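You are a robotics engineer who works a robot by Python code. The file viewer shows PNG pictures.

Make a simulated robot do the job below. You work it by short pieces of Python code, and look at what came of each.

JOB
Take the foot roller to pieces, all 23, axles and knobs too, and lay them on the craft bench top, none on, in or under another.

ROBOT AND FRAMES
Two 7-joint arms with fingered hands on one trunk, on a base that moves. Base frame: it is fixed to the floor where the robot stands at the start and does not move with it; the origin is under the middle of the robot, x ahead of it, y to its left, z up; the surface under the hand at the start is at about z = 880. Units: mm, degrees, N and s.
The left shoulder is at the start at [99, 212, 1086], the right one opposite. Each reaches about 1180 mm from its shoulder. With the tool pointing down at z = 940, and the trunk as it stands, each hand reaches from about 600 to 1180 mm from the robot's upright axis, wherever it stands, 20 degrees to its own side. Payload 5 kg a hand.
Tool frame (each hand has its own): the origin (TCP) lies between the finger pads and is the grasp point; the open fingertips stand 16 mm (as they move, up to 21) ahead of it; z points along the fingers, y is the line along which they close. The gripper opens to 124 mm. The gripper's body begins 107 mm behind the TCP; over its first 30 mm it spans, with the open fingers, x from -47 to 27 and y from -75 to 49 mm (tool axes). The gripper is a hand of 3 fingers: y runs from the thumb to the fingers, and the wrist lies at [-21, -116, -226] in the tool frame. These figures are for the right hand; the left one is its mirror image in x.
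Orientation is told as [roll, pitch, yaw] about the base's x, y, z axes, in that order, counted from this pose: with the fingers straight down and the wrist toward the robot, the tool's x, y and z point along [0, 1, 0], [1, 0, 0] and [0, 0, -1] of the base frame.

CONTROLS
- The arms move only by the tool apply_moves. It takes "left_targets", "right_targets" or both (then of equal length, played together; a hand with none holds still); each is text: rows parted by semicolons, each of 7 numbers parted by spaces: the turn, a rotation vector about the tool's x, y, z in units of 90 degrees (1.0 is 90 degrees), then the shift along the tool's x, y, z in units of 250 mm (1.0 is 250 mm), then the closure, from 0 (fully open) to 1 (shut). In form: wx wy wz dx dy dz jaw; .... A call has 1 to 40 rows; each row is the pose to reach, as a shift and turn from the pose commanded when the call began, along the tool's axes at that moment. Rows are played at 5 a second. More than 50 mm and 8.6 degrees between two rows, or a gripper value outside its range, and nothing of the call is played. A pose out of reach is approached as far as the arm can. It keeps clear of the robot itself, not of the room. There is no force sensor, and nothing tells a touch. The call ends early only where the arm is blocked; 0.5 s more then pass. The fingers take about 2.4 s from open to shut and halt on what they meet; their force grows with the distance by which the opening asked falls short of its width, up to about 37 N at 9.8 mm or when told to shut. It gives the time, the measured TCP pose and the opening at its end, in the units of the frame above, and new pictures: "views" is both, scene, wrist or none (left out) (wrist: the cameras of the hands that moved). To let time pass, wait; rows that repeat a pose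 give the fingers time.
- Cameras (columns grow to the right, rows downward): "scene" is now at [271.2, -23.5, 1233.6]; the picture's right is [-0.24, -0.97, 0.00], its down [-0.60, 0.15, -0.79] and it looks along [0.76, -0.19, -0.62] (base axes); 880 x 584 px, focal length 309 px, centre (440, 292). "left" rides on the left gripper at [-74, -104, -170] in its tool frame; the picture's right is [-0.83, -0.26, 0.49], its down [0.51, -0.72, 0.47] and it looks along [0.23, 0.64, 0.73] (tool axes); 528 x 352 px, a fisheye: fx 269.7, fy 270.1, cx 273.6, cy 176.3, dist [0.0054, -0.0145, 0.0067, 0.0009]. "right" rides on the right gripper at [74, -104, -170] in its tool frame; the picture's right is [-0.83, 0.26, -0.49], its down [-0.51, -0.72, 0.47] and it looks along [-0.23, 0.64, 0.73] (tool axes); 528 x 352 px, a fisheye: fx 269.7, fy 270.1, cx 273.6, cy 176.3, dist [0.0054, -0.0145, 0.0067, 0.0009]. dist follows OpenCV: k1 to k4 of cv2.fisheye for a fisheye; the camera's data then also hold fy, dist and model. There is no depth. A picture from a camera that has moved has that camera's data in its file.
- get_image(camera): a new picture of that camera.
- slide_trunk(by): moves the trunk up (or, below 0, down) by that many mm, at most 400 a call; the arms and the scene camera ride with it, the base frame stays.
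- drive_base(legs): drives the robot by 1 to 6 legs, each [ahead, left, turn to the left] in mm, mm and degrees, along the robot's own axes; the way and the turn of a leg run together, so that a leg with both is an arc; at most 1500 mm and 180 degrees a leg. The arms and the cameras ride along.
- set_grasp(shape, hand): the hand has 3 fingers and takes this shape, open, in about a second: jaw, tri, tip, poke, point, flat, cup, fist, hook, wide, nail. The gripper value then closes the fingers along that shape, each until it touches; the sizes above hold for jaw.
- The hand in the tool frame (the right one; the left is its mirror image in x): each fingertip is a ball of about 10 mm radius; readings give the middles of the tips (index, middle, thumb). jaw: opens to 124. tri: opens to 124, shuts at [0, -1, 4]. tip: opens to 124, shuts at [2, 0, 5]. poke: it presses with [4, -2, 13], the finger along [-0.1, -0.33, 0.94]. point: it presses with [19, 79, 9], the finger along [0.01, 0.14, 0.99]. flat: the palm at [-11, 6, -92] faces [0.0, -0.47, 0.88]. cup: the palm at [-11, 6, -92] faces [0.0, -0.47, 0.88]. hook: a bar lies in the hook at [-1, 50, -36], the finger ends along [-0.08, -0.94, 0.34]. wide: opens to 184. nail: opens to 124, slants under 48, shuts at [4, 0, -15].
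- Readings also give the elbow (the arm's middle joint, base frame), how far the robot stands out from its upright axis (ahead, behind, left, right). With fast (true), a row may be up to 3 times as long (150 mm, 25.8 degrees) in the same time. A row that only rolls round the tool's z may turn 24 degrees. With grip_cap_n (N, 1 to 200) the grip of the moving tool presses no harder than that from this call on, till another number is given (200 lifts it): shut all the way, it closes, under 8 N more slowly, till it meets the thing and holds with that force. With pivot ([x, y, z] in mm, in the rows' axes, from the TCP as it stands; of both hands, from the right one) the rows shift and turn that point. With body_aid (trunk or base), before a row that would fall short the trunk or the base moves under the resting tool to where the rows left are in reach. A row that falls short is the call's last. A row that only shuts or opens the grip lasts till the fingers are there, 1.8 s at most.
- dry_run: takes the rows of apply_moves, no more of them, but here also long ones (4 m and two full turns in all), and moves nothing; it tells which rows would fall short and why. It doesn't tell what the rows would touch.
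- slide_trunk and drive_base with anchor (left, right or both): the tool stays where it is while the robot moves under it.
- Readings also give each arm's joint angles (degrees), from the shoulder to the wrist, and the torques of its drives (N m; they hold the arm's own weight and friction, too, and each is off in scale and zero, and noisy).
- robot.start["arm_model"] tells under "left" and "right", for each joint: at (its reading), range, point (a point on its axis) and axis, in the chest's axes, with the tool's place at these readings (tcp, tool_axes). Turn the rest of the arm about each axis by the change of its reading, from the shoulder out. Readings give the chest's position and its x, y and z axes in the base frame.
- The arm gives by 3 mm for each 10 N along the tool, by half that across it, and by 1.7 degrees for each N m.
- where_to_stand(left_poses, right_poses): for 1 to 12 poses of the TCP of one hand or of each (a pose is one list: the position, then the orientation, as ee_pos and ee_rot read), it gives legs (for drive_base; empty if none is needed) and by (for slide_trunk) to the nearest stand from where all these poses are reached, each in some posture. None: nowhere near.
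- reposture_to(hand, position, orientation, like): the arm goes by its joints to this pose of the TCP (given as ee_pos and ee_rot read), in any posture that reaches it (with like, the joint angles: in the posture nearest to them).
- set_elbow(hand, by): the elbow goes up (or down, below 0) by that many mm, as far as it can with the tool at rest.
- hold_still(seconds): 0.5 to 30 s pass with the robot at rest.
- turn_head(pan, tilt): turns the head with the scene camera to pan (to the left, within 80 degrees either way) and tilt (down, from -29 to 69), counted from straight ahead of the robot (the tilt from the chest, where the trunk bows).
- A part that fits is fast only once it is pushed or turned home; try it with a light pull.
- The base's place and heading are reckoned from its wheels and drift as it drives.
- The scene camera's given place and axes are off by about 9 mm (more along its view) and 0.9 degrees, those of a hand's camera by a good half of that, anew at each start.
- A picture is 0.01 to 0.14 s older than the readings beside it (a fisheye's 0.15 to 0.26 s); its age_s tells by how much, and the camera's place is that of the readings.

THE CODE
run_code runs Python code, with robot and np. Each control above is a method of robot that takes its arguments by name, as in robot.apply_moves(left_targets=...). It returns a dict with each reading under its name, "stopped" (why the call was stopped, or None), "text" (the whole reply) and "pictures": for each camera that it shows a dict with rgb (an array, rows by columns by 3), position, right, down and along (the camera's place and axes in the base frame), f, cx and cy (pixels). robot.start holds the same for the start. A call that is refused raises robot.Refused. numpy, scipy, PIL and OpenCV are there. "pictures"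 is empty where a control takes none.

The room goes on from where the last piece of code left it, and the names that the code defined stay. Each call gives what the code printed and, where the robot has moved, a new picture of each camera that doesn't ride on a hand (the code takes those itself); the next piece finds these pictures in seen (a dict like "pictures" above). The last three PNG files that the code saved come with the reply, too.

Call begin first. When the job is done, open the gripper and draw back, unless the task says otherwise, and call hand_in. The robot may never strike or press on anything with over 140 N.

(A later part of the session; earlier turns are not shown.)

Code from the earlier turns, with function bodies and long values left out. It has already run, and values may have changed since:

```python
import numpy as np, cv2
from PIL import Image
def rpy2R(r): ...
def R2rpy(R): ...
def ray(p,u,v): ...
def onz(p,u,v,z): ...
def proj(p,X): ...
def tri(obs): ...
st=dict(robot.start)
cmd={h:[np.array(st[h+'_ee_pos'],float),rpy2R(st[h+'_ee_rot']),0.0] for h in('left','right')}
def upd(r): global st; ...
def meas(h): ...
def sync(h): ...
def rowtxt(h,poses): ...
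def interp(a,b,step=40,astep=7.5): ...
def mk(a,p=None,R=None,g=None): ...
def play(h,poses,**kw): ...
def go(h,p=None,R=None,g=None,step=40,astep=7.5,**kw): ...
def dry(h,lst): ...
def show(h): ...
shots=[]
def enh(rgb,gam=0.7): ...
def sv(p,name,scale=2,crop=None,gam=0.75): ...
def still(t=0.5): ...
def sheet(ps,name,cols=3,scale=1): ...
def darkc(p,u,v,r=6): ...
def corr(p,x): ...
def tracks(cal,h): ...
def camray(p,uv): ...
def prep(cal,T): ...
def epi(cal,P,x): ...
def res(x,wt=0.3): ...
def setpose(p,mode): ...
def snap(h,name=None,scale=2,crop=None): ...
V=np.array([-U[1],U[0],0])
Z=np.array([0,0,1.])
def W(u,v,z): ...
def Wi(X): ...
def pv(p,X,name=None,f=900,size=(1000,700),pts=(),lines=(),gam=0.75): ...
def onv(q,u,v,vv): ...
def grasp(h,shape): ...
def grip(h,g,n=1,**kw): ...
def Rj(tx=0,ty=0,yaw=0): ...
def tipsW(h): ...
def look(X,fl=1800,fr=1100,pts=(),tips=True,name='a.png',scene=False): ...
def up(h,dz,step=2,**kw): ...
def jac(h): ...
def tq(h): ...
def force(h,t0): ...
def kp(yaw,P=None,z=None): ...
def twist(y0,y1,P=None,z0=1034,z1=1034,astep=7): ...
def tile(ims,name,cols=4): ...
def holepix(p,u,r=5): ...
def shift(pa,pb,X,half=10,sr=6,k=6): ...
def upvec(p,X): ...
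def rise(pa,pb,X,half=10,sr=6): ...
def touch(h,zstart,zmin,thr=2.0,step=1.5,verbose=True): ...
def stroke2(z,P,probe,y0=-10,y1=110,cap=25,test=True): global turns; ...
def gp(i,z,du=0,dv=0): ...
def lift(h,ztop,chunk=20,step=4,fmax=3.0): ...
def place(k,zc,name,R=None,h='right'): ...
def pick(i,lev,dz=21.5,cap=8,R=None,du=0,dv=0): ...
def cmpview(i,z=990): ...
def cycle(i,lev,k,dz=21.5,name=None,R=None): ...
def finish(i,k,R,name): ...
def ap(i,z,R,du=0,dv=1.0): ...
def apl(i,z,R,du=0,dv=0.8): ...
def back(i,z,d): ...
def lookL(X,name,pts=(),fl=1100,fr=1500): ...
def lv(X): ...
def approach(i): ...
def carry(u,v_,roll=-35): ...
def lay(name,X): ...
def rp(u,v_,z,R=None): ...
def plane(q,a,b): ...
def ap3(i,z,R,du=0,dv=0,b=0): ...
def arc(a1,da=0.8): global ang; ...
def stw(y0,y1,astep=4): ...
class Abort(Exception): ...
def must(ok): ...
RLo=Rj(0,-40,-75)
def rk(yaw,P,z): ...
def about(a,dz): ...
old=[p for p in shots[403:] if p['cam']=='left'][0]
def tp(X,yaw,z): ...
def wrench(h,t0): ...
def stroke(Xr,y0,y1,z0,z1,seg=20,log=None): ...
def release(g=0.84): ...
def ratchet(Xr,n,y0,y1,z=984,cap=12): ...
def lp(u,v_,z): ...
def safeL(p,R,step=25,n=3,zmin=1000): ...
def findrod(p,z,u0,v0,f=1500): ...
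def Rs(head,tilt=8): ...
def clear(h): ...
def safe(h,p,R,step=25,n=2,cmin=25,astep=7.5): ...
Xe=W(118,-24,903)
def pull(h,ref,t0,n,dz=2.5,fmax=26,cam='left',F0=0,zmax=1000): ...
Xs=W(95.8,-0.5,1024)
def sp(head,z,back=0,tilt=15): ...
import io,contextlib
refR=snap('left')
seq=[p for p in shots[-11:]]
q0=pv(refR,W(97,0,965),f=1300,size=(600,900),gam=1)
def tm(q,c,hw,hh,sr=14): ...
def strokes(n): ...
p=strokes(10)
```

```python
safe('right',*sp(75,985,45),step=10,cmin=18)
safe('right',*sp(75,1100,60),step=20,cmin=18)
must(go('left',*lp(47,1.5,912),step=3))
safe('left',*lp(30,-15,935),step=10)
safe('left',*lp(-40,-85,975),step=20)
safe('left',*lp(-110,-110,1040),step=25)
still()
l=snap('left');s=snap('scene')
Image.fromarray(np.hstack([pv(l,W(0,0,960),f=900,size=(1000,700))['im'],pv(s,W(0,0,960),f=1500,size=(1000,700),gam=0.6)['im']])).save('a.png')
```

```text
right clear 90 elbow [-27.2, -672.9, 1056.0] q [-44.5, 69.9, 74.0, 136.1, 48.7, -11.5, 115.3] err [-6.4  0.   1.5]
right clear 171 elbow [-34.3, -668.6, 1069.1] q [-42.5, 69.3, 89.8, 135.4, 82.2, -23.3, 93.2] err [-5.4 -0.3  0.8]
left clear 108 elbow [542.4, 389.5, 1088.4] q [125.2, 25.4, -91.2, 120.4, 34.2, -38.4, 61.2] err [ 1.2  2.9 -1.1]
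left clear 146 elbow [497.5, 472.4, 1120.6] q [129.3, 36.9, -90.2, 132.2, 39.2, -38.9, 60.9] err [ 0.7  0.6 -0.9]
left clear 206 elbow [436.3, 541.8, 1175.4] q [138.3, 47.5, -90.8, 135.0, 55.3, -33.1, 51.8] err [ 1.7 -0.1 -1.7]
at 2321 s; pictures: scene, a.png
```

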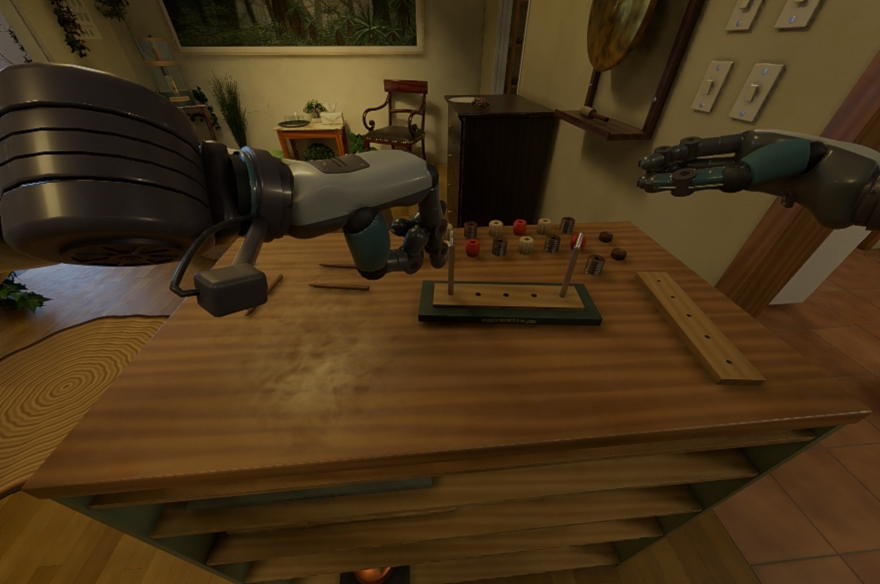

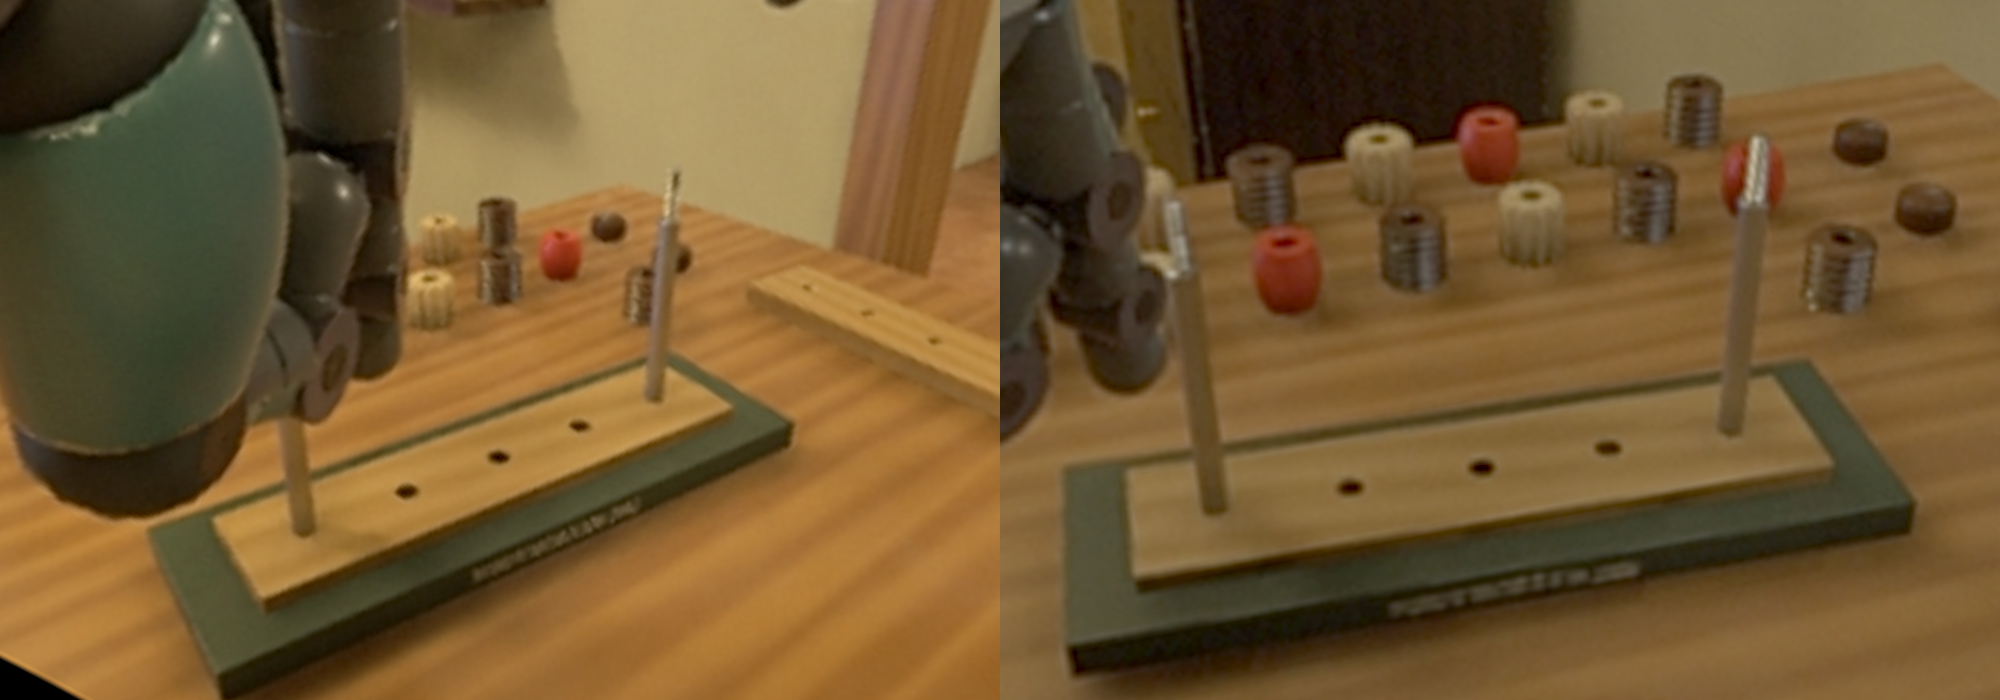

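```python
sync('right')
grasp('left','tip');grip('left',0.6,2,grip_cap_n=12)
safe('left',W(-250,-40,1090),RLo,step=25)
safe('left',W(-300,40,1060),RLo,step=20);still(1)
l=snap('left')
def lengths(p0,p1,u):
    X=W(u,1,965);f=1700 if u<0 else 2600
    a,b=pv(p0,X,f=f,size=(400,900),gam=1),pv(p1,X,f=f,size=(400,900),gam=1)
    global q0;q0=a
    c1=np.round(proj(a,W(u,1,1001))[0]).astype(int);c2=np.round(proj(a,W(u,1,905))[0]).astype(int)
    d1,d2=tm(b,c1,26,30,25),tm(b,c2,30,22,25);print(u,'shoulder %.1f foot %.1f growth %.2f mm'%(d1,d2,(d2-d1)*96/(c2[1]-c1[1])))
    return [enh(a['rgb'],0.7),enh(b['rgb'],0.7)]
Image.fromarray(np.hstack(lengths(old,l,-95)+lengths(old,l,98))).save('a.png')
```

```text
left clear 124 elbow [426.7, 559.4, 1063.8] q [116.6, 49.6, -67.3, 104.0, 142.6, -48.6, -53.4] err [ 1.   0.  -0.7]
left clear 91 elbow [456.8, 520.2, 1042.7] q [114.6, 43.7, -66.2, 87.9, 144.1, -57.7, -61.8] err [0.5 1.4 0.1]
-95 shoulder 6.5 foot 6.6 growth 0.05 mm
98 shoulder 6.7 foot 10.5 growth 0.92 mm
at 2332 s; pictures: scene, a.png
```

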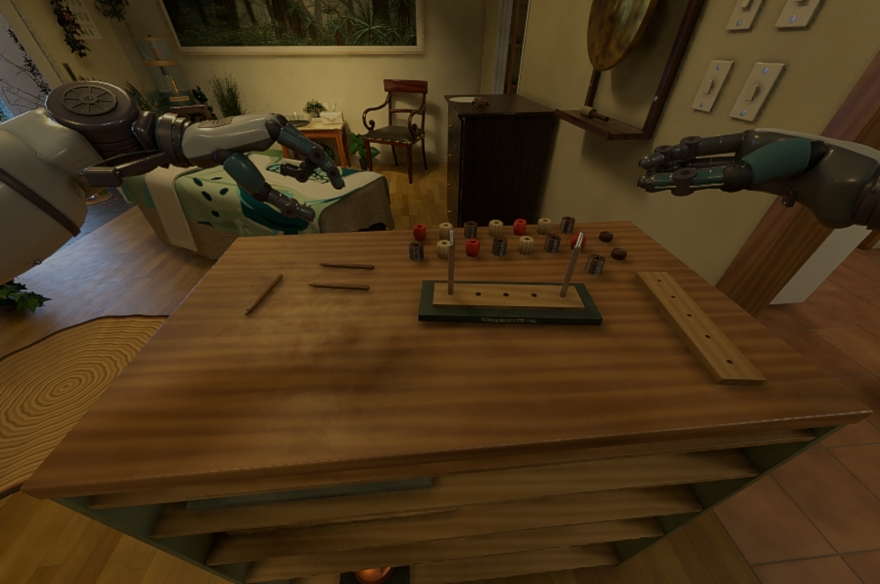

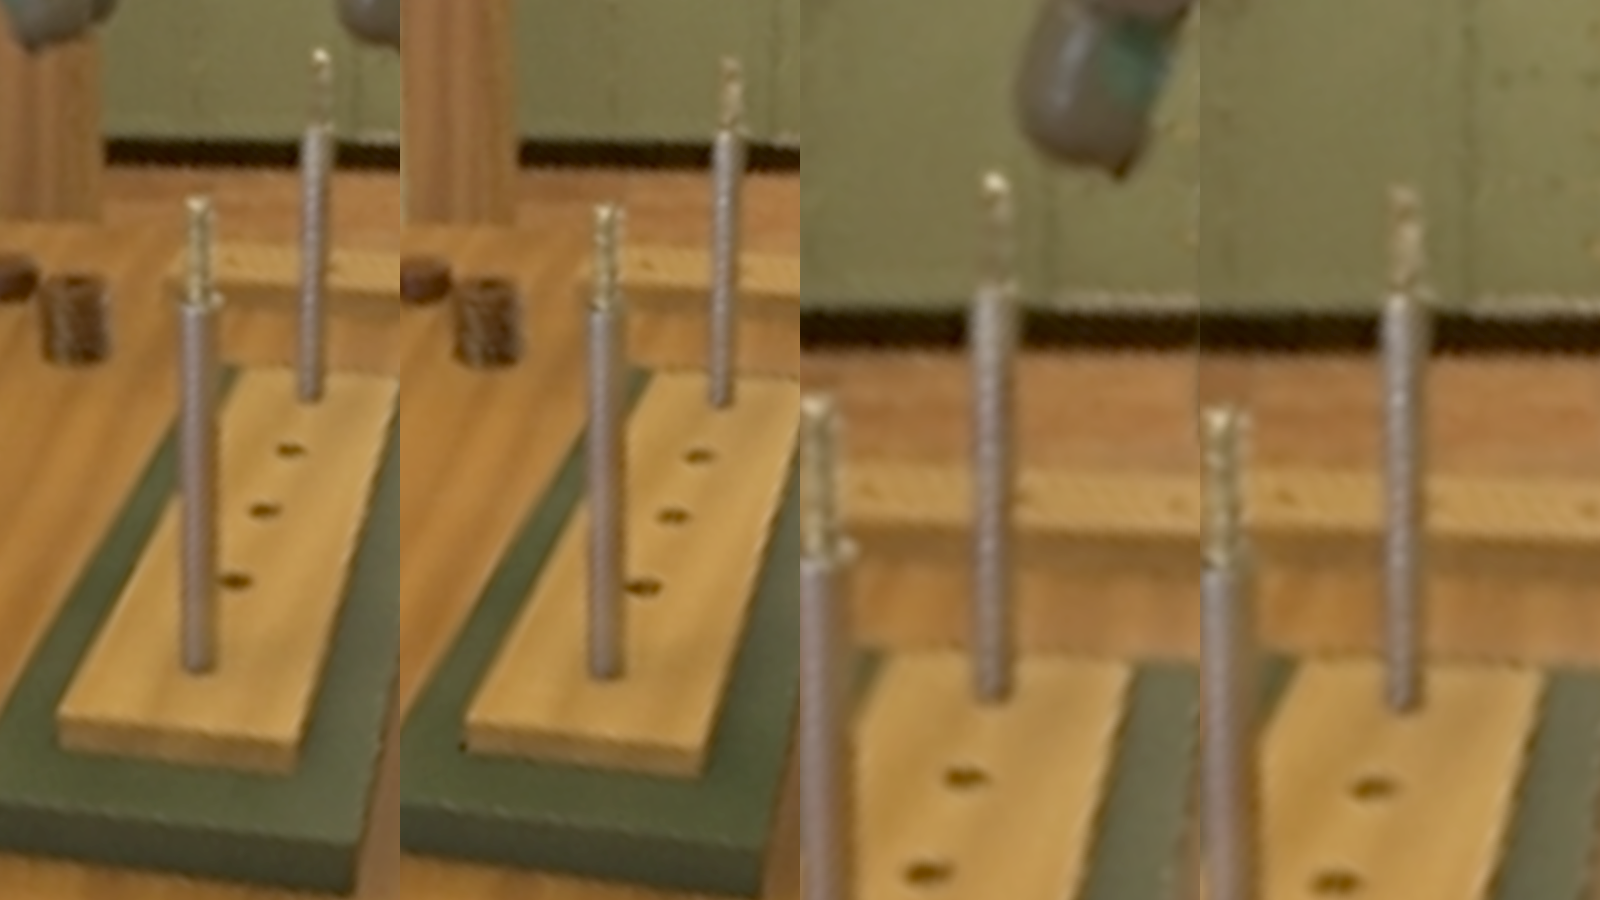

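```python
for i in range(330,403):
    p=shots[i]
    print(i,p['cam'],np.round(Wi(np.array(p['position']))).tolist(),end=' | ')
```

```text
330 left [-383.0, -60.0, 1132.0] | 331 scene [-103.0, -420.0, 1213.0] | 332 left [-41.0, -100.0, 1217.0] | 333 right [134.0, -190.0, 1034.0] | 334 scene [-104.0, -419.0, 1206.0] | 335 left [-40.0, -98.0, 1171.0] | 336 right [126.0, -186.0, 1011.0] | 337 scene [-103.0, -420.0, 1208.0] | 338 left [-38.0, -100.0, 1181.0] | 339 right [127.0, -186.0, 1010.0] | 340 scene [-103.0, -420.0, 1207.0] | 341 left [-38.0, -100.0, 1181.0] | 342 right [127.0, -186.0, 1010.0] | 343 scene [-103.0, -420.0, 1207.0] | 344 left [-39.0, -100.0, 1173.0] | 345 right [126.0, -186.0, 1010.0] | 346 scene [-103.0, -420.0, 1207.0] | 347 left [-39.0, -100.0, 1173.0] | 348 right [126.0, -186.0, 1010.0] | 349 left [-46.0, -101.0, 1178.0] | 350 right [126.0, -186.0, 1010.0] | 351 scene [-103.0, -420.0, 1207.0] | 352 left [-47.0, -101.0, 1195.0] | 353 right [126.0, -186.0, 1010.0] | 354 scene [-103.0, -420.0, 1207.0] | 355 left [-542.0, -202.0, 976.0] | 356 scene [-103.0, -420.0, 1211.0] | 357 left [-543.0, -202.0, 942.0] | 358 scene [-103.0, -420.0, 1212.0] | 359 left [-542.0, -204.0, 992.0] | 360 scene [-103.0, -420.0, 1212.0] | 361 left [-446.0, -77.0, 1002.0] | 362 right [-165.0, -109.0, 1168.0] | 363 scene [-103.0, -420.0, 1211.0] | 364 left [-447.0, -76.0, 1002.0] | 365 right [-126.0, -108.0, 1205.0] | 366 scene [-103.0, -420.0, 1211.0] | 367 left [-447.0, -76.0, 1004.0] | 368 scene [-103.0, -420.0, 1210.0] | 369 left [-446.0, -76.0, 1004.0] | 370 right [-151.0, -108.0, 1183.0] | 371 scene [-103.0, -419.0, 1209.0] | 372 scene [-103.0, -419.0, 1209.0] | 373 left [-252.0, -102.0, 1085.0] | 374 right [43.0, -183.0, 1009.0] | 375 scene [-104.0, -423.0, 1215.0] | 376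 right [41.0, -184.0, 1010.0] | 377 left [-247.0, -101.0, 1085.0] | 378 right [41.0, -184.0, 1010.0] | 379 scene [-103.0, -423.0, 1216.0] | 380 right [41.0, -184.0, 1010.0] | 381 right [41.0, -184.0, 1010.0] | 382 right [41.0, -184.0, 1010.0] | 383 left [-247.0, -102.0, 1087.0] | 384 right [41.0, -184.0, 1010.0] | 385 scene [-103.0, -422.0, 1216.0] | 386 right [41.0, -184.0, 1010.0] | 387 right [42.0, -184.0, 1010.0] | 388 right [42.0, -184.0, 1010.0] | 389 right [42.0, -184.0, 1010.0] | 390 right [42.0, -184.0, 1010.0] | 391 right [42.0, -184.0, 1010.0] | 392 right [42.0, -184.0, 1009.0] | 393 right [42.0, -184.0, 1009.0] | 394 left [-245.0, -102.0, 1097.0] | 395 right [42.0, -184.0, 1009.0] | 396 scene [-103.0, -422.0, 1216.0] | 397 right [39.0, -181.0, 1011.0] | 398 right [39.0, -181.0, 1011.0] | 399 left [-291.0, -56.0, 1077.0] | 400 right [39.0, -181.0, 1011.0] | 401 scene [-104.0, -423.0, 1216.0] | 402 scene [-104.0, -423.0, 1216.0] |
at 2332 s; pictures: none, as the robot has not moved
```

```python
ims=[pv(shots[i],W(-50,0,940),f=1900,size=(950,700),gam=0.55)['im'] for i in (364,367,369,368)]
Image.fromarray(np.vstack([np.hstack(ims[:2]),np.hstack(ims[2:])])).save('a.png')
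```

```text
at 2332 s; pictures: a.png
```

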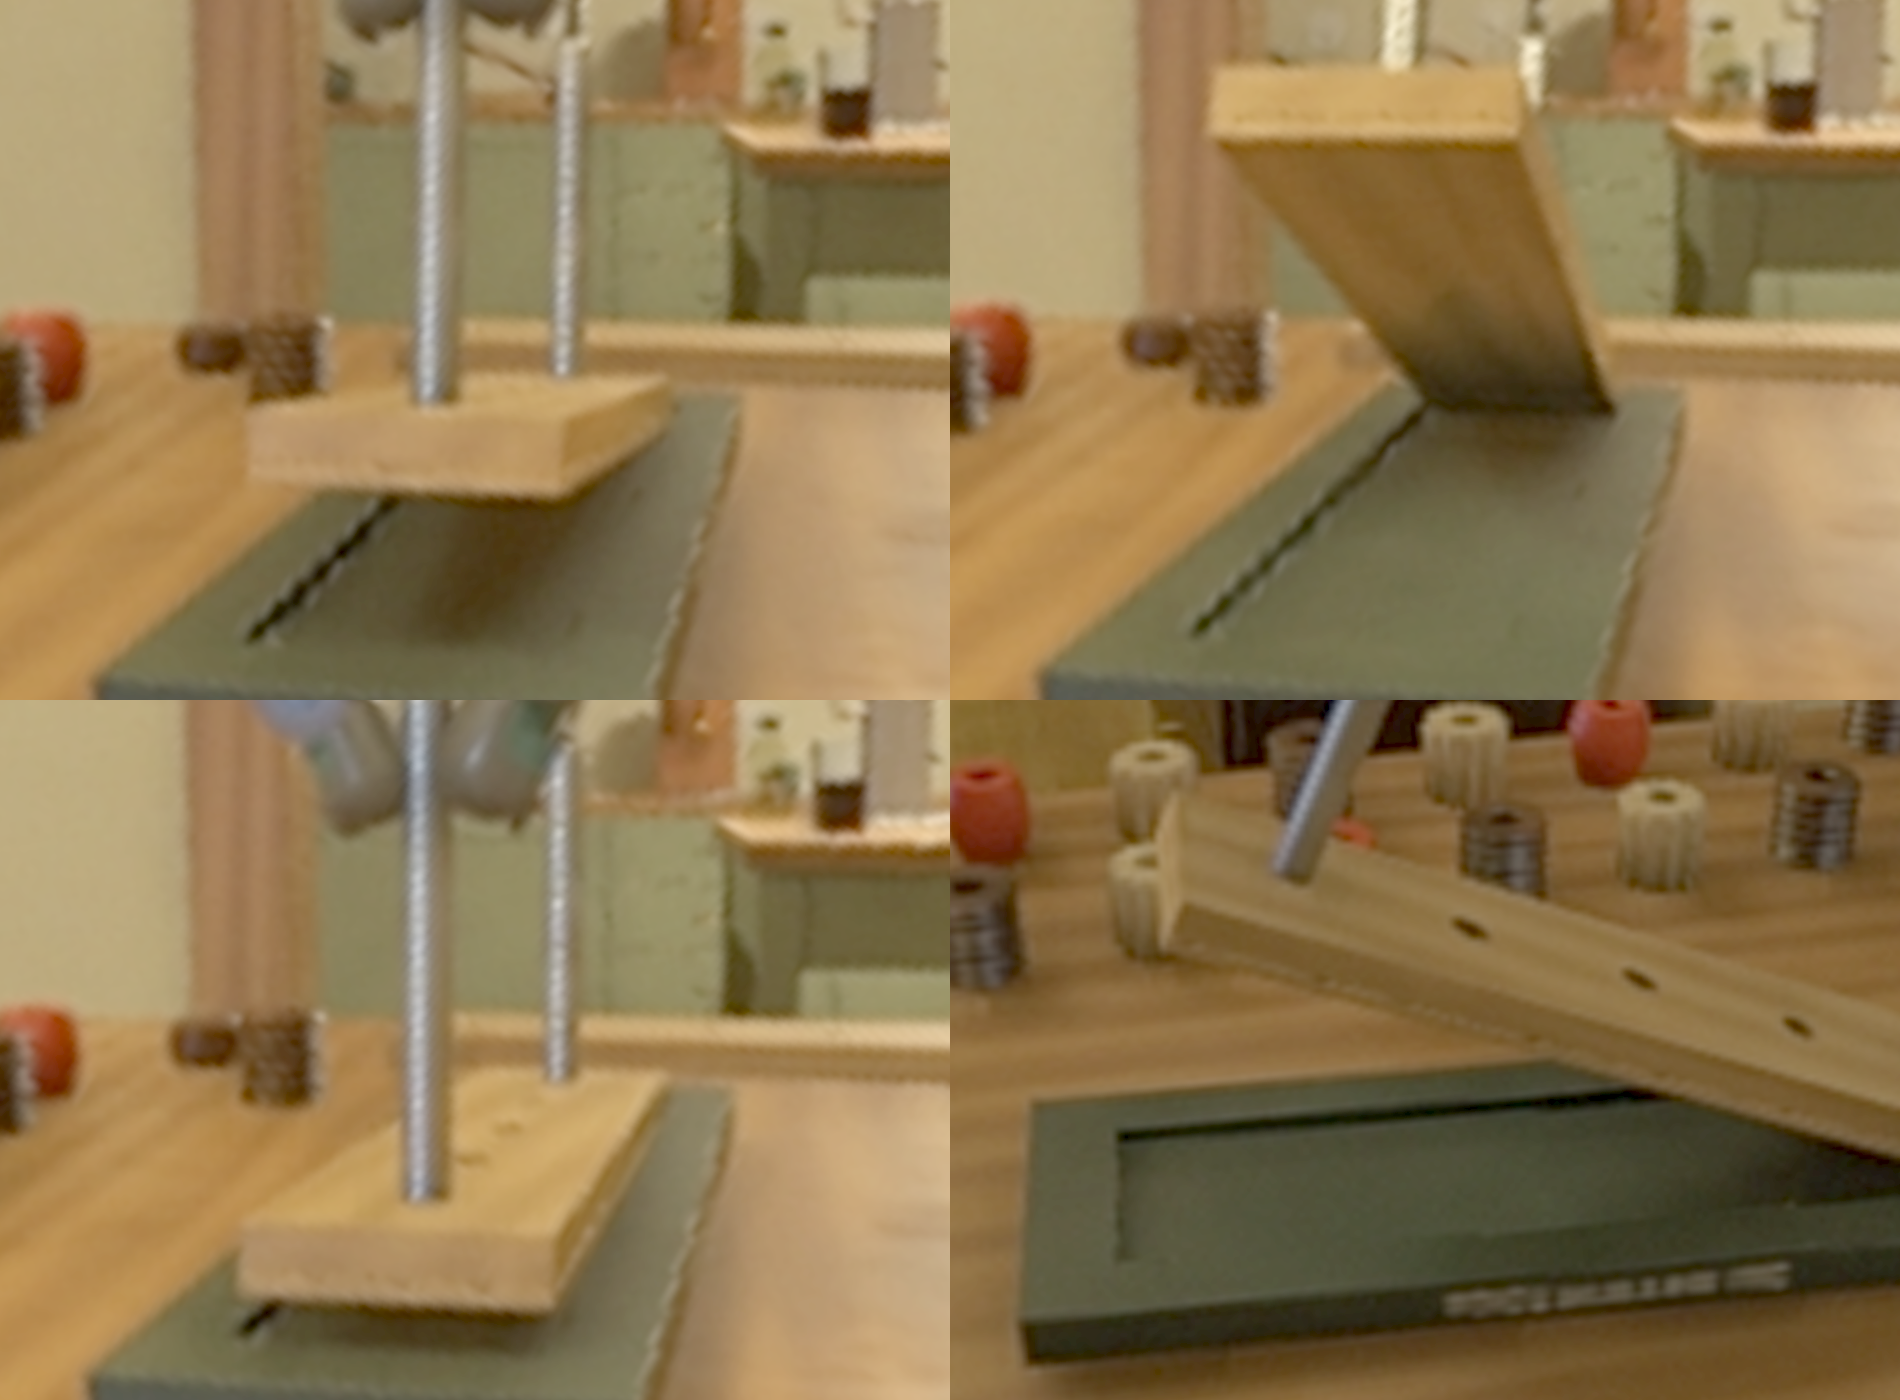

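```python
def aim(h,X,dist,R):
    "TCP pose so that the hand camera looks at X from dist"
    sg=1 if h=='right' else -1
    c=np.array([74*sg,-104,-170.]);a=np.array([-0.23*sg,0.64,0.73]);a/=np.linalg.norm(a)
    return np.array(X)-R@(c+a*dist),R
R=Rj(0,0,-60)
X=W(-420,-10,884)
p=W(-400,0,935);print(dry('left',[(p,R)]))
safe('left',W(-380,10,1000),R,step=25)
safe('left',W(-370,30,935),R,step=15);still(0.7)
l=snap('left')
ims=[pv(l,W(-440,10,884),f=1200,size=(900,700),gam=0.7)['im'],pv(l,W(-320,75,884),f=1300,size=(900,700),gam=0.7)['im']]
Image.fromarray(np.hstack(ims)).save('a.png');sv(l,'b.png',2,None)
```

```text
every row is in reach
left fingertips at the last pose, as now bent (base frame): [[774.0, 107.0, 929.0], [777.0, 148.0, 990.0], [758.0, 175.0, 930.0]]
left clear 188 elbow [446.4, 534.7, 1144.8] q [132.0, 46.5, -84.8, 94.1, 113.4, -67.0, -30.9] err [ 1.8  1.3 -1.7]
left clear 156 elbow [459.9, 523.4, 1119.6] q [128.9, 44.7, -87.4, 93.0, 111.3, -62.4, -32.3] err [ 2.  -1.1 -3.4]
at 2340 s; pictures: scene, a.png, b.png
```

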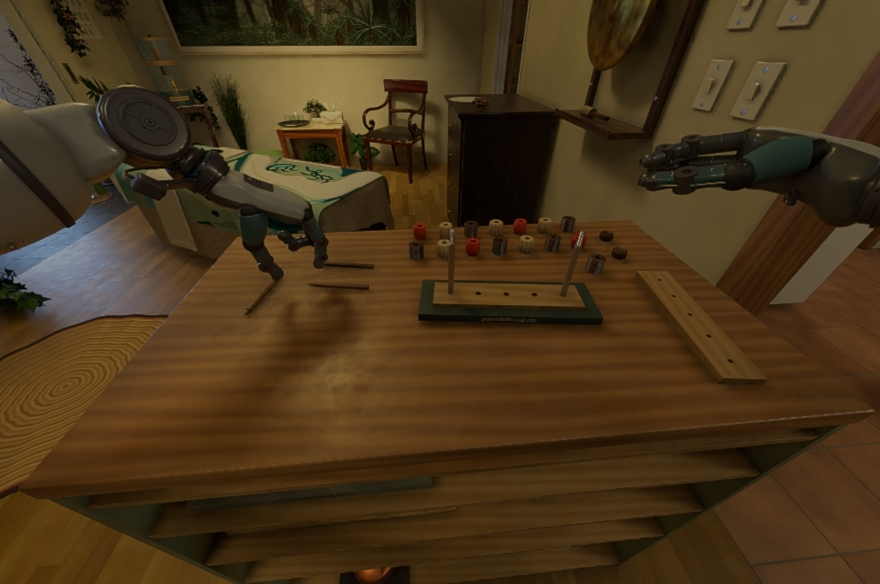

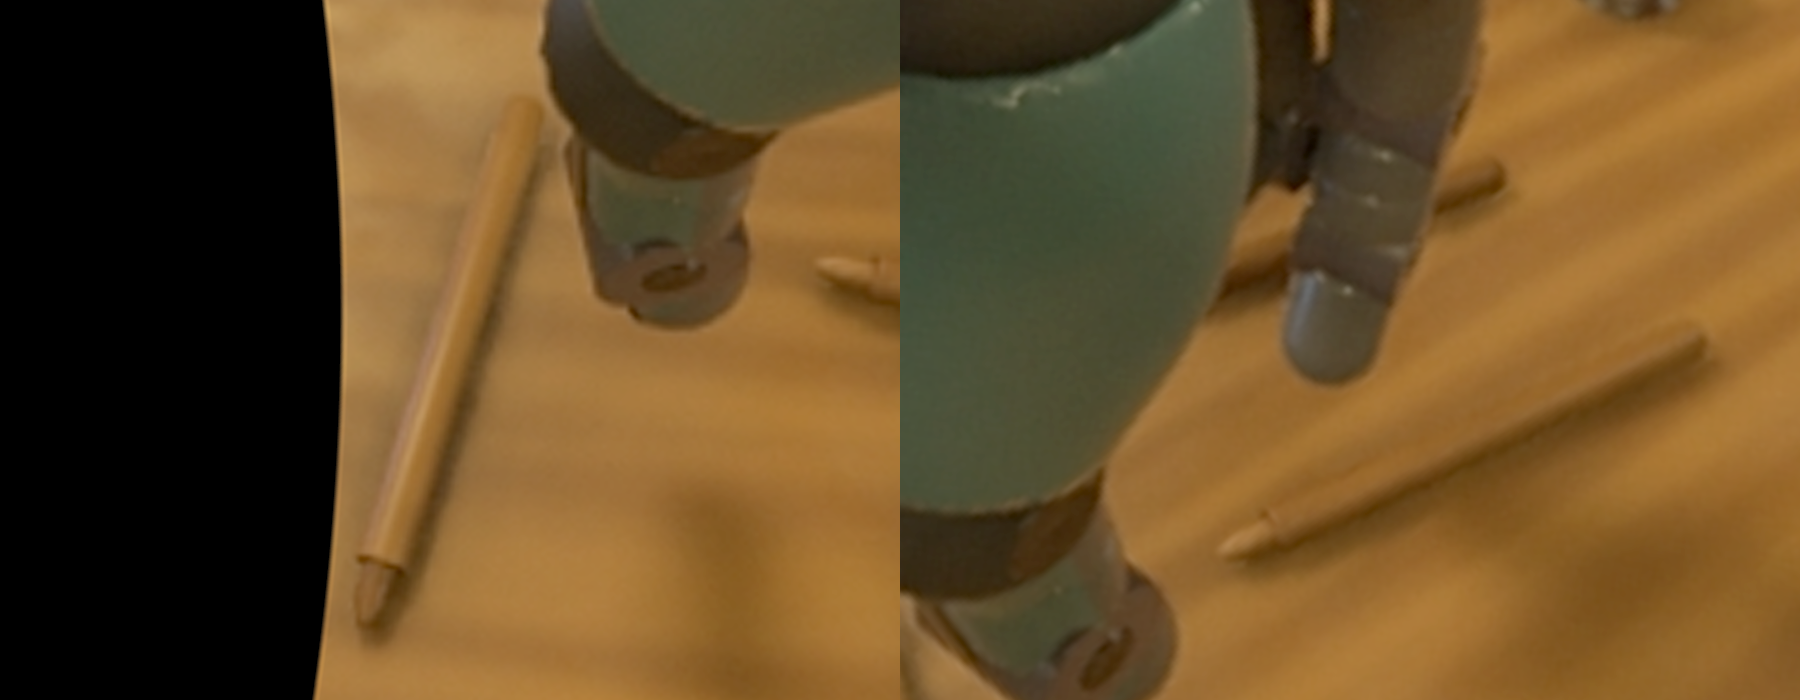

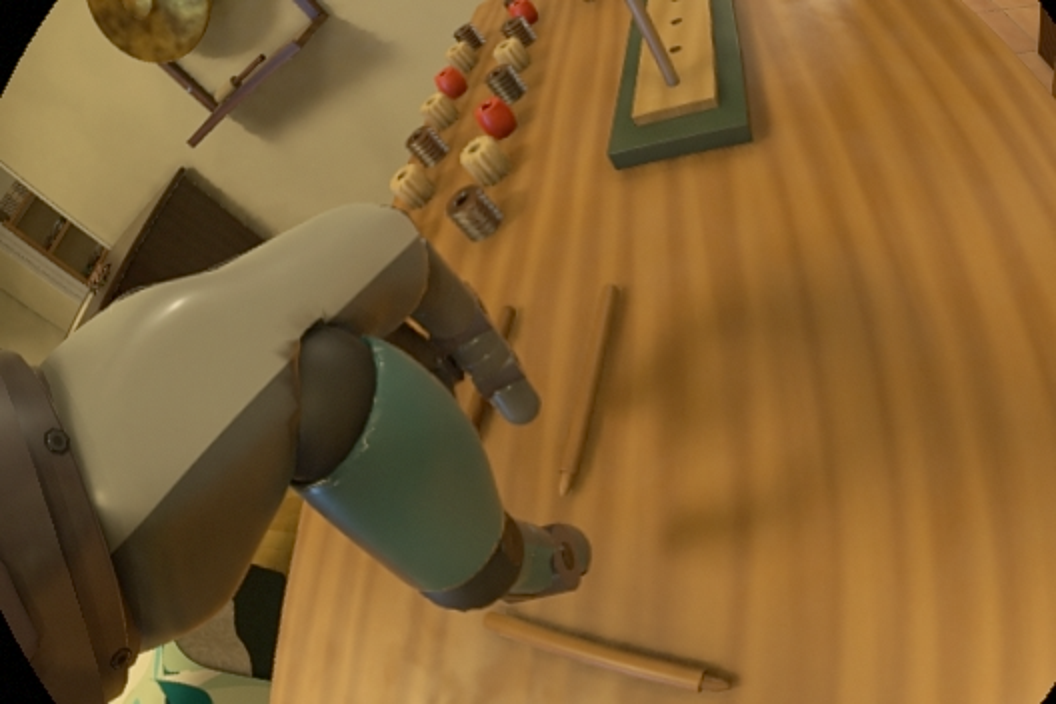

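```python
safe('left',W(-370,30,1060),R,step=25)
sync('right');grasp('right','tip');grip('right',0.6,2,grip_cap_n=12)
safe('right',W(170,-20,1110),Rj(0,0,20),step=25)
Rv=Rj(0,-25,0)
safe('right',W(150,110,1075),Rv,step=25)
safe('right',W(230,190,985),Rv,step=20);still(0.7)
a=snap('right');sv(a,'b.png',3,None)
Image.fromarray(pv(a,W(170,200,890),f=1500,size=(1500,900),gam=0.7)['im']).save('a.png')
```

```text
left clear 213 elbow [460.6, 511.5, 1175.7] q [136.0, 42.6, -83.5, 88.8, 115.7, -71.2, -30.2] err [ 1.9  1.3 -0.8]
right clear 229 elbow [169.0, -684.7, 1132.7] q [-35.8, 95.1, 105.3, 124.9, 88.6, -87.1, 37.4] err [-1.7  0.7  1.7]
right clear 184 elbow [201.7, -679.0, 1120.1] q [-42.3, 98.5, 96.8, 128.0, 47.4, -75.1, 65.8] err [-0.6  0.1  1.8]
right clear 147 elbow [172.9, -683.7, 1104.8] q [-46.9, 94.7, 88.4, 117.2, 41.2, -57.2, 63.2] err [-3.1  2.8  1.9]
at 2358 s; pictures: scene, b.png, a.png
```

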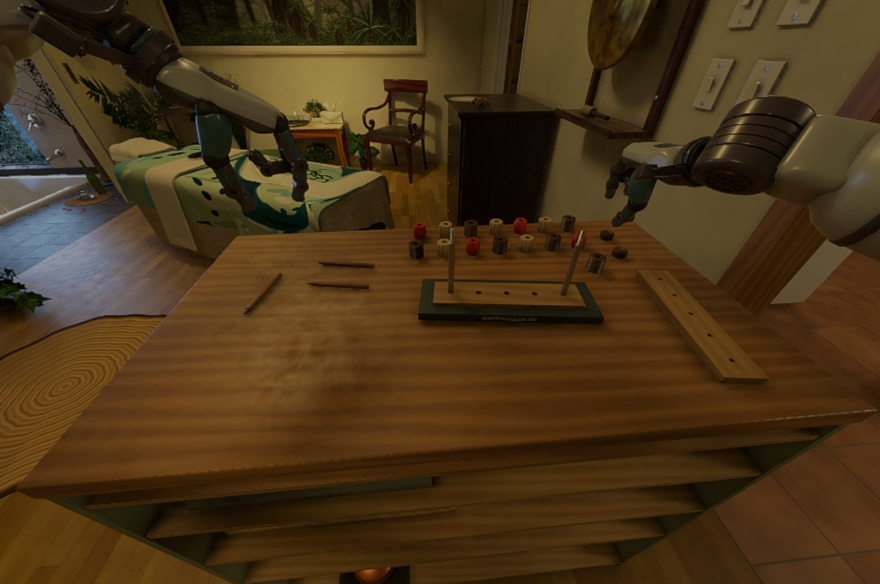

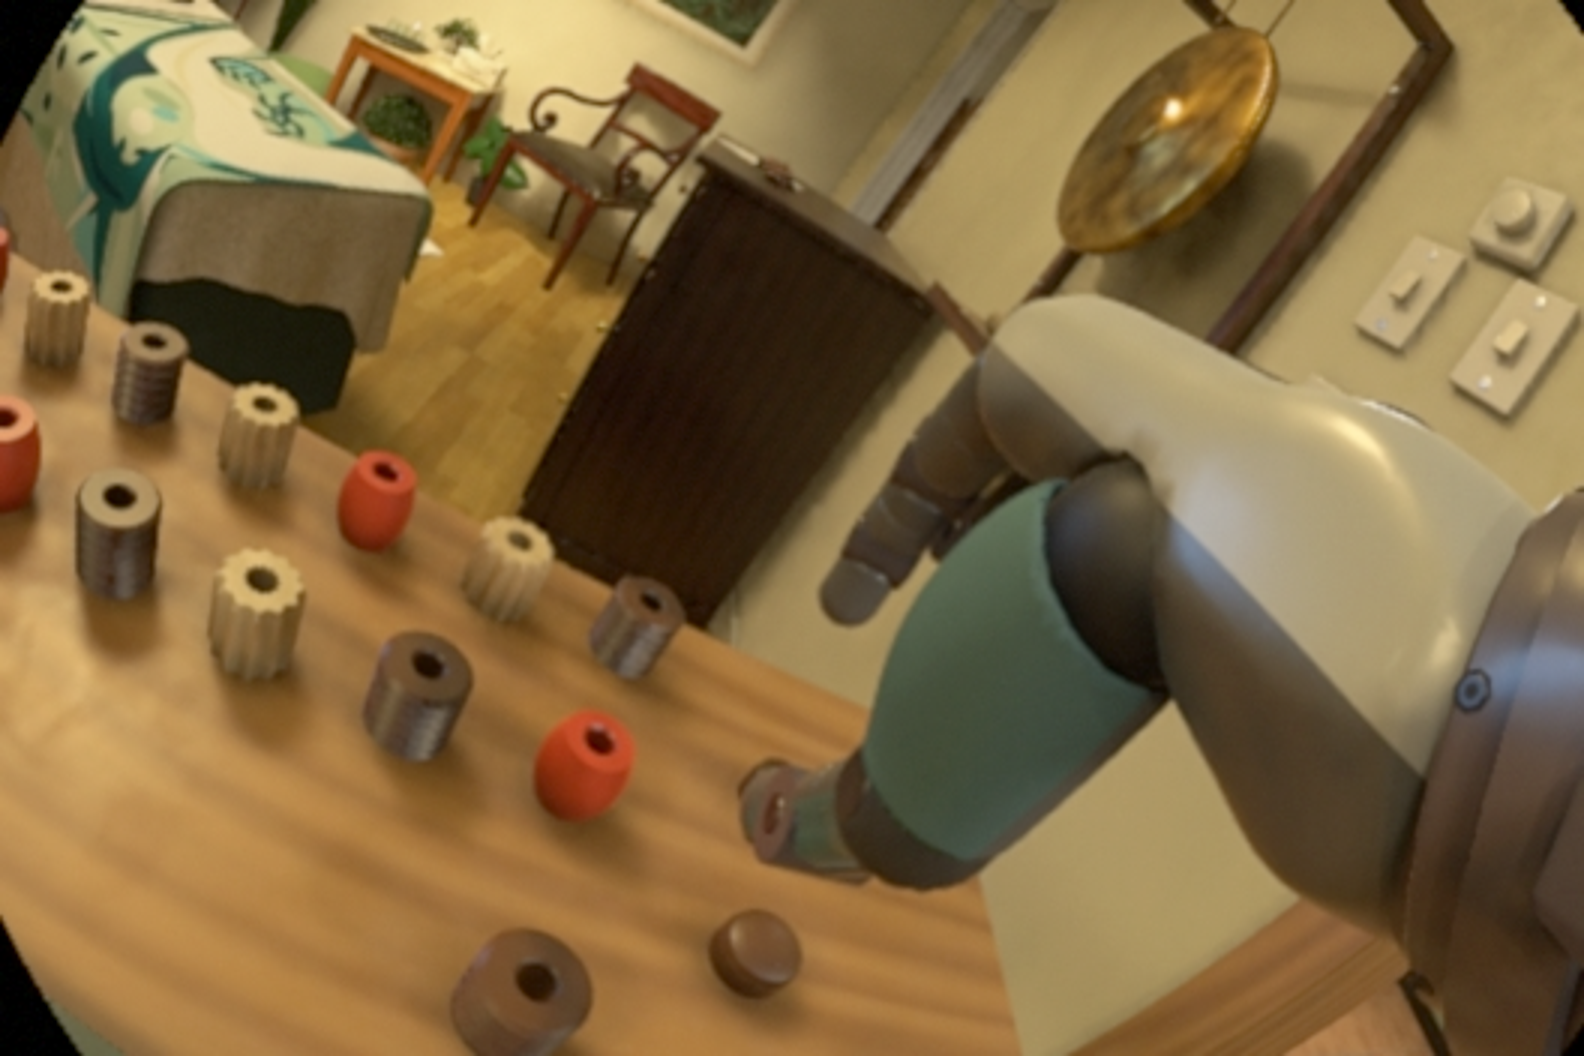

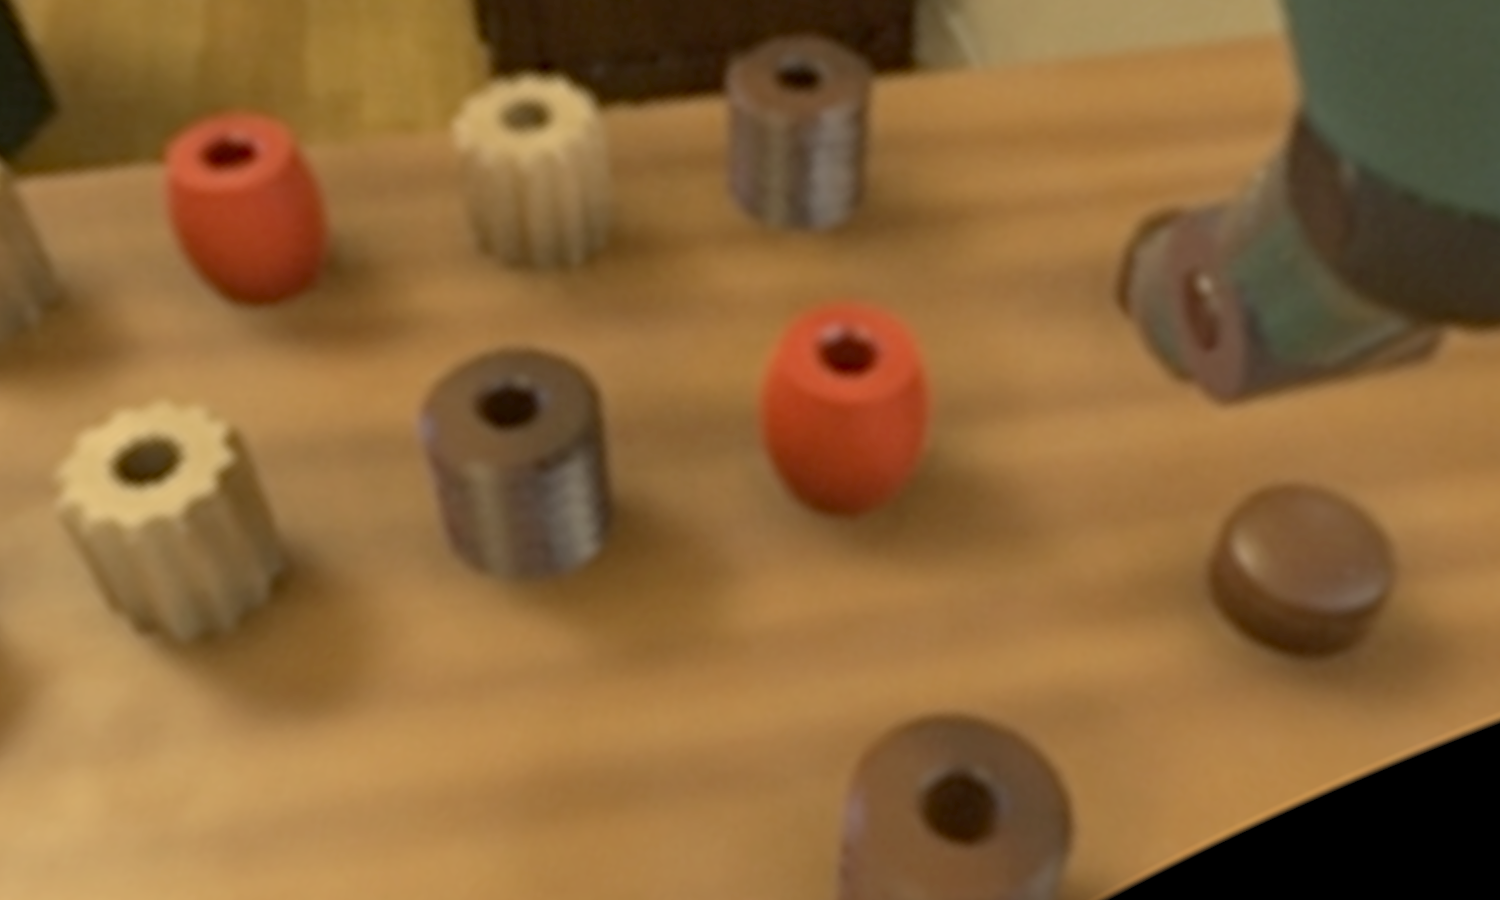

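```python
safe('right',W(170,80,1085),Rj(0,-10,20),step=25)
def tph(h,X,yaw,z,E):
    R=Rj(yaw=yaw);Q=np.array(X,float).copy();Q[2]=z
    return Q-R@np.array([1.0 if h=='right' else -1.5,-0.7,4])-E,R
E={'right':np.array([-2.,1.5,1.5]),'left':np.array([1.5,0.5,-1.5])}
XL=W(-96.3,0,0);XR=W(96.9,0,0)
for h,X,y in (('right',XR,90),('left',XL,-90)):
    print(dry(h,[tph(h,X,y,1075,E[h]),tph(h,X,y,984,E[h]),tph(h,X,y,1010,E[h]),tph(h,X-125*V,y,1010,E[h]),tph(h,X-125*V,y,970,E[h])]))
safe('right',*tph('right',XR,90,1075,E['right']),step=25)
safe('left',*tph('left',XL,-90,1075,E['left']),step=25)
grip('right',0.72,2);grip('left',0.72,2);still()
l=snap('left');r_=snap('right');s=snap('scene')
pts=[W(u,0,z) for u in(-96.3,96.9) for z in (905,1002,1026)]
Image.fromarray(np.hstack([pv(l,W(-96,0,990),f=1300,size=(600,700),pts=pts)['im'],pv(r_,W(97,0,990),f=1300,size=(600,700),pts=pts)['im'],pv(s,W(0,0,990),f=1300,size=(800,700),pts=pts,gam=0.6)['im']])).save('a.png')
```

```text
right clear 209 elbow [178.5, -681.5, 1126.2] q [-33.5, 96.0, 94.0, 118.9, 78.7, -70.8, 33.9] err [-2.5  1.   2.5]
every row is in reach
right fingertips at the last pose, as now bent (base frame): [[512.0, -268.0, 971.0], [514.0, -308.0, 1033.0], [492.0, -335.0, 973.0]]
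every row is in reach
left fingertips at the last pose, as now bent (base frame): [[548.0, -149.0, 968.0], [571.0, -115.0, 1029.0], [568.0, -82.0, 969.0]]
right clear 200 elbow [253.3, -663.0, 1144.7] q [-38.3, 105.3, 97.3, 107.2, 123.9, -80.2, -36.3] err [-4.   0.9  1.5]
left clear 214 elbow [547.1, 340.8, 1188.0] q [135.0, 19.5, -79.1, 87.4, 120.9, -74.5, -37.6] err [-0.1  0.7 -2.4]
at 2376 s; pictures: scene, a.png
```

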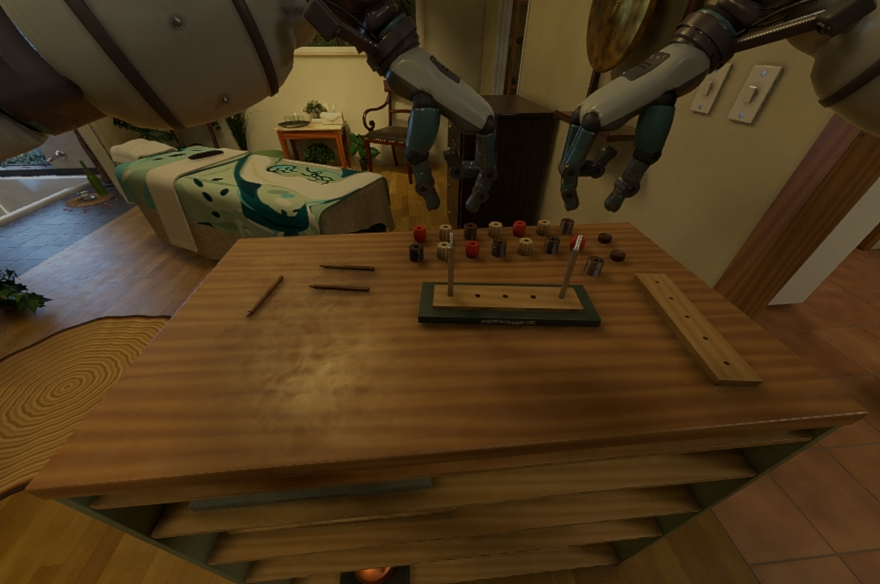

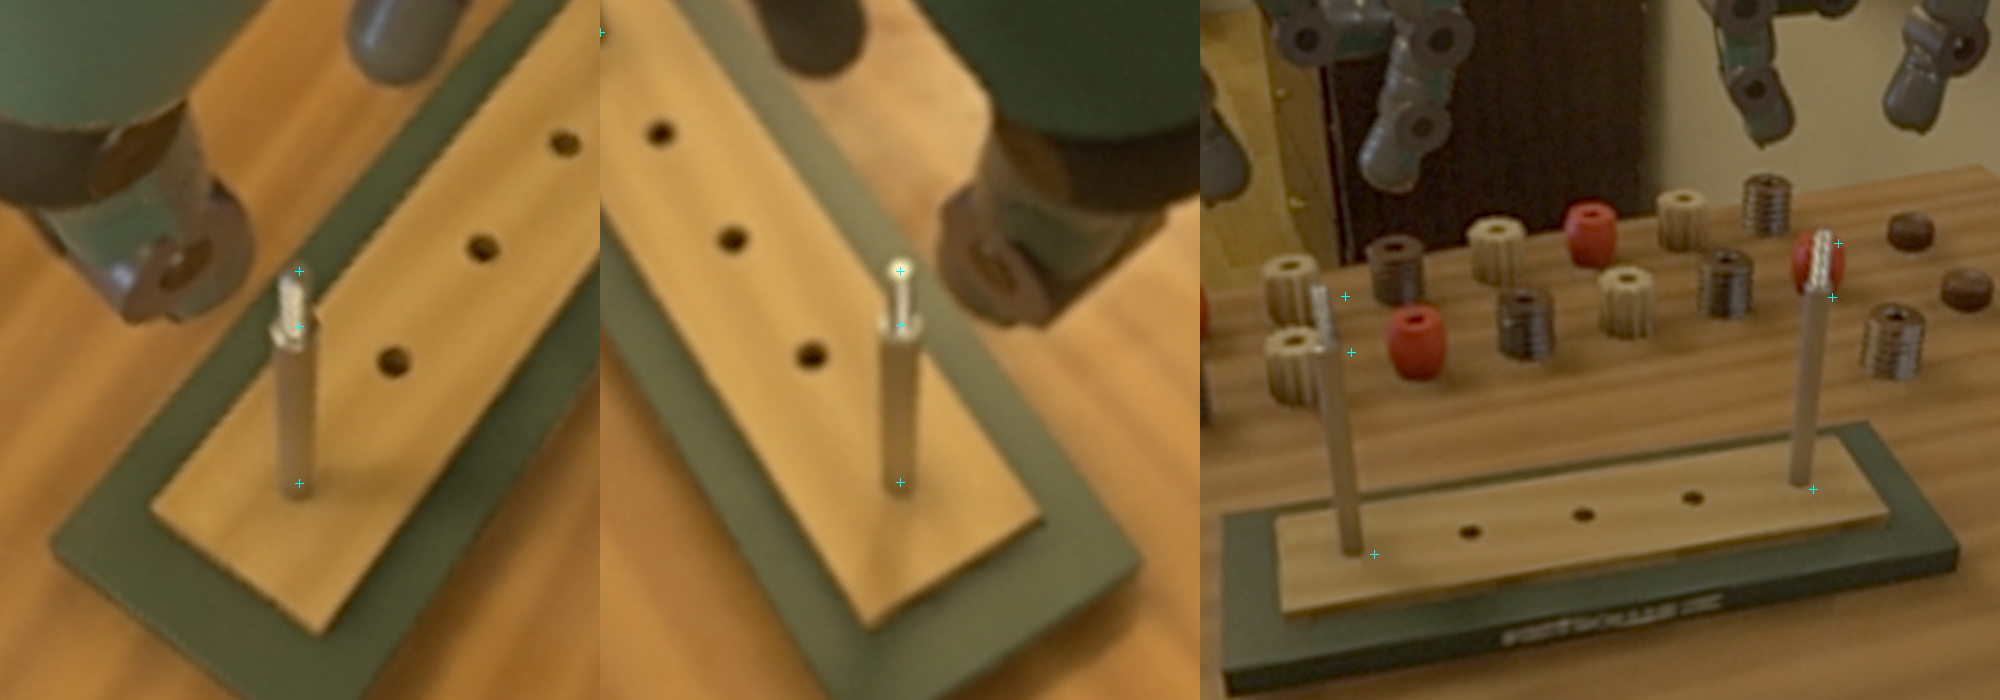

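```python
def play2(L,Rr,**kw):
    r=robot.apply_moves(left_targets=rowtxt('left',L),right_targets=rowtxt('right',Rr),**kw);upd(r)
    cmd['left']=list(L[-1]);cmd['right']=list(Rr[-1])
    if r['stopped'] or 'short' in r['text']:
        print('!!STOP',r['stopped'],r['text'][:600]);sync('left');sync('right');return False
    return True
def move2(dl,dr,step=5,g=None,n=None,**kw):
    dl=np.array(dl,float);dr=np.array(dr,float)
    n=n or max(1,int(np.ceil(max(np.linalg.norm(dl),np.linalg.norm(dr))/step)));assert n<=40
    a,b=cmd['left'],cmd['right']
    return play2([(a[0]+dl*i/n,a[1],a[2] if g is None else g) for i in range(1,n+1)],[(b[0]+dr*i/n,b[1],b[2] if g is None else g) for i in range(1,n+1)],**kw)
O=np.zeros(3)
must(move2(-Z*93,-Z*93,step=10));still();show('left');show('right')
l=snap('left');r_=snap('right');s=snap('scene')
ql=pv(l,W(-96,0,990),f=1500,size=(600,700),pts=pts+tipsW('left'));qr=pv(r_,W(97,0,990),f=1500,size=(600,700),pts=pts+tipsW('right'))
Image.fromarray(np.hstack([ql['im'],qr['im'],pv(s,W(0,0,990),f=1300,size=(800,700),gam=0.6)['im']])).save('a.png')
```

```text
left t 2379.0 pos [677.7, -151.4, 985.5] rot [0.2, 0.0, -107.0] gap 35.6 err [ 0.2  0.7 -2. ] q [130.8, 21.0, -83.5, 91.1, 117.6, -68.5, -39.2] elb [552.4, 350.8, 1143.6]
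right t 2379.0 pos [620.5, -335.2, 986.7] rot [0.2, -0.5, 73.4] gap 34.3 err [-4.9  1.5  2.2] q [-45.9, 102.3, 94.4, 111.3, 120.2, -72.0, -40.3] elb [233.8, -668.6, 1123.5]
at 2379 s; pictures: scene, a.png
```

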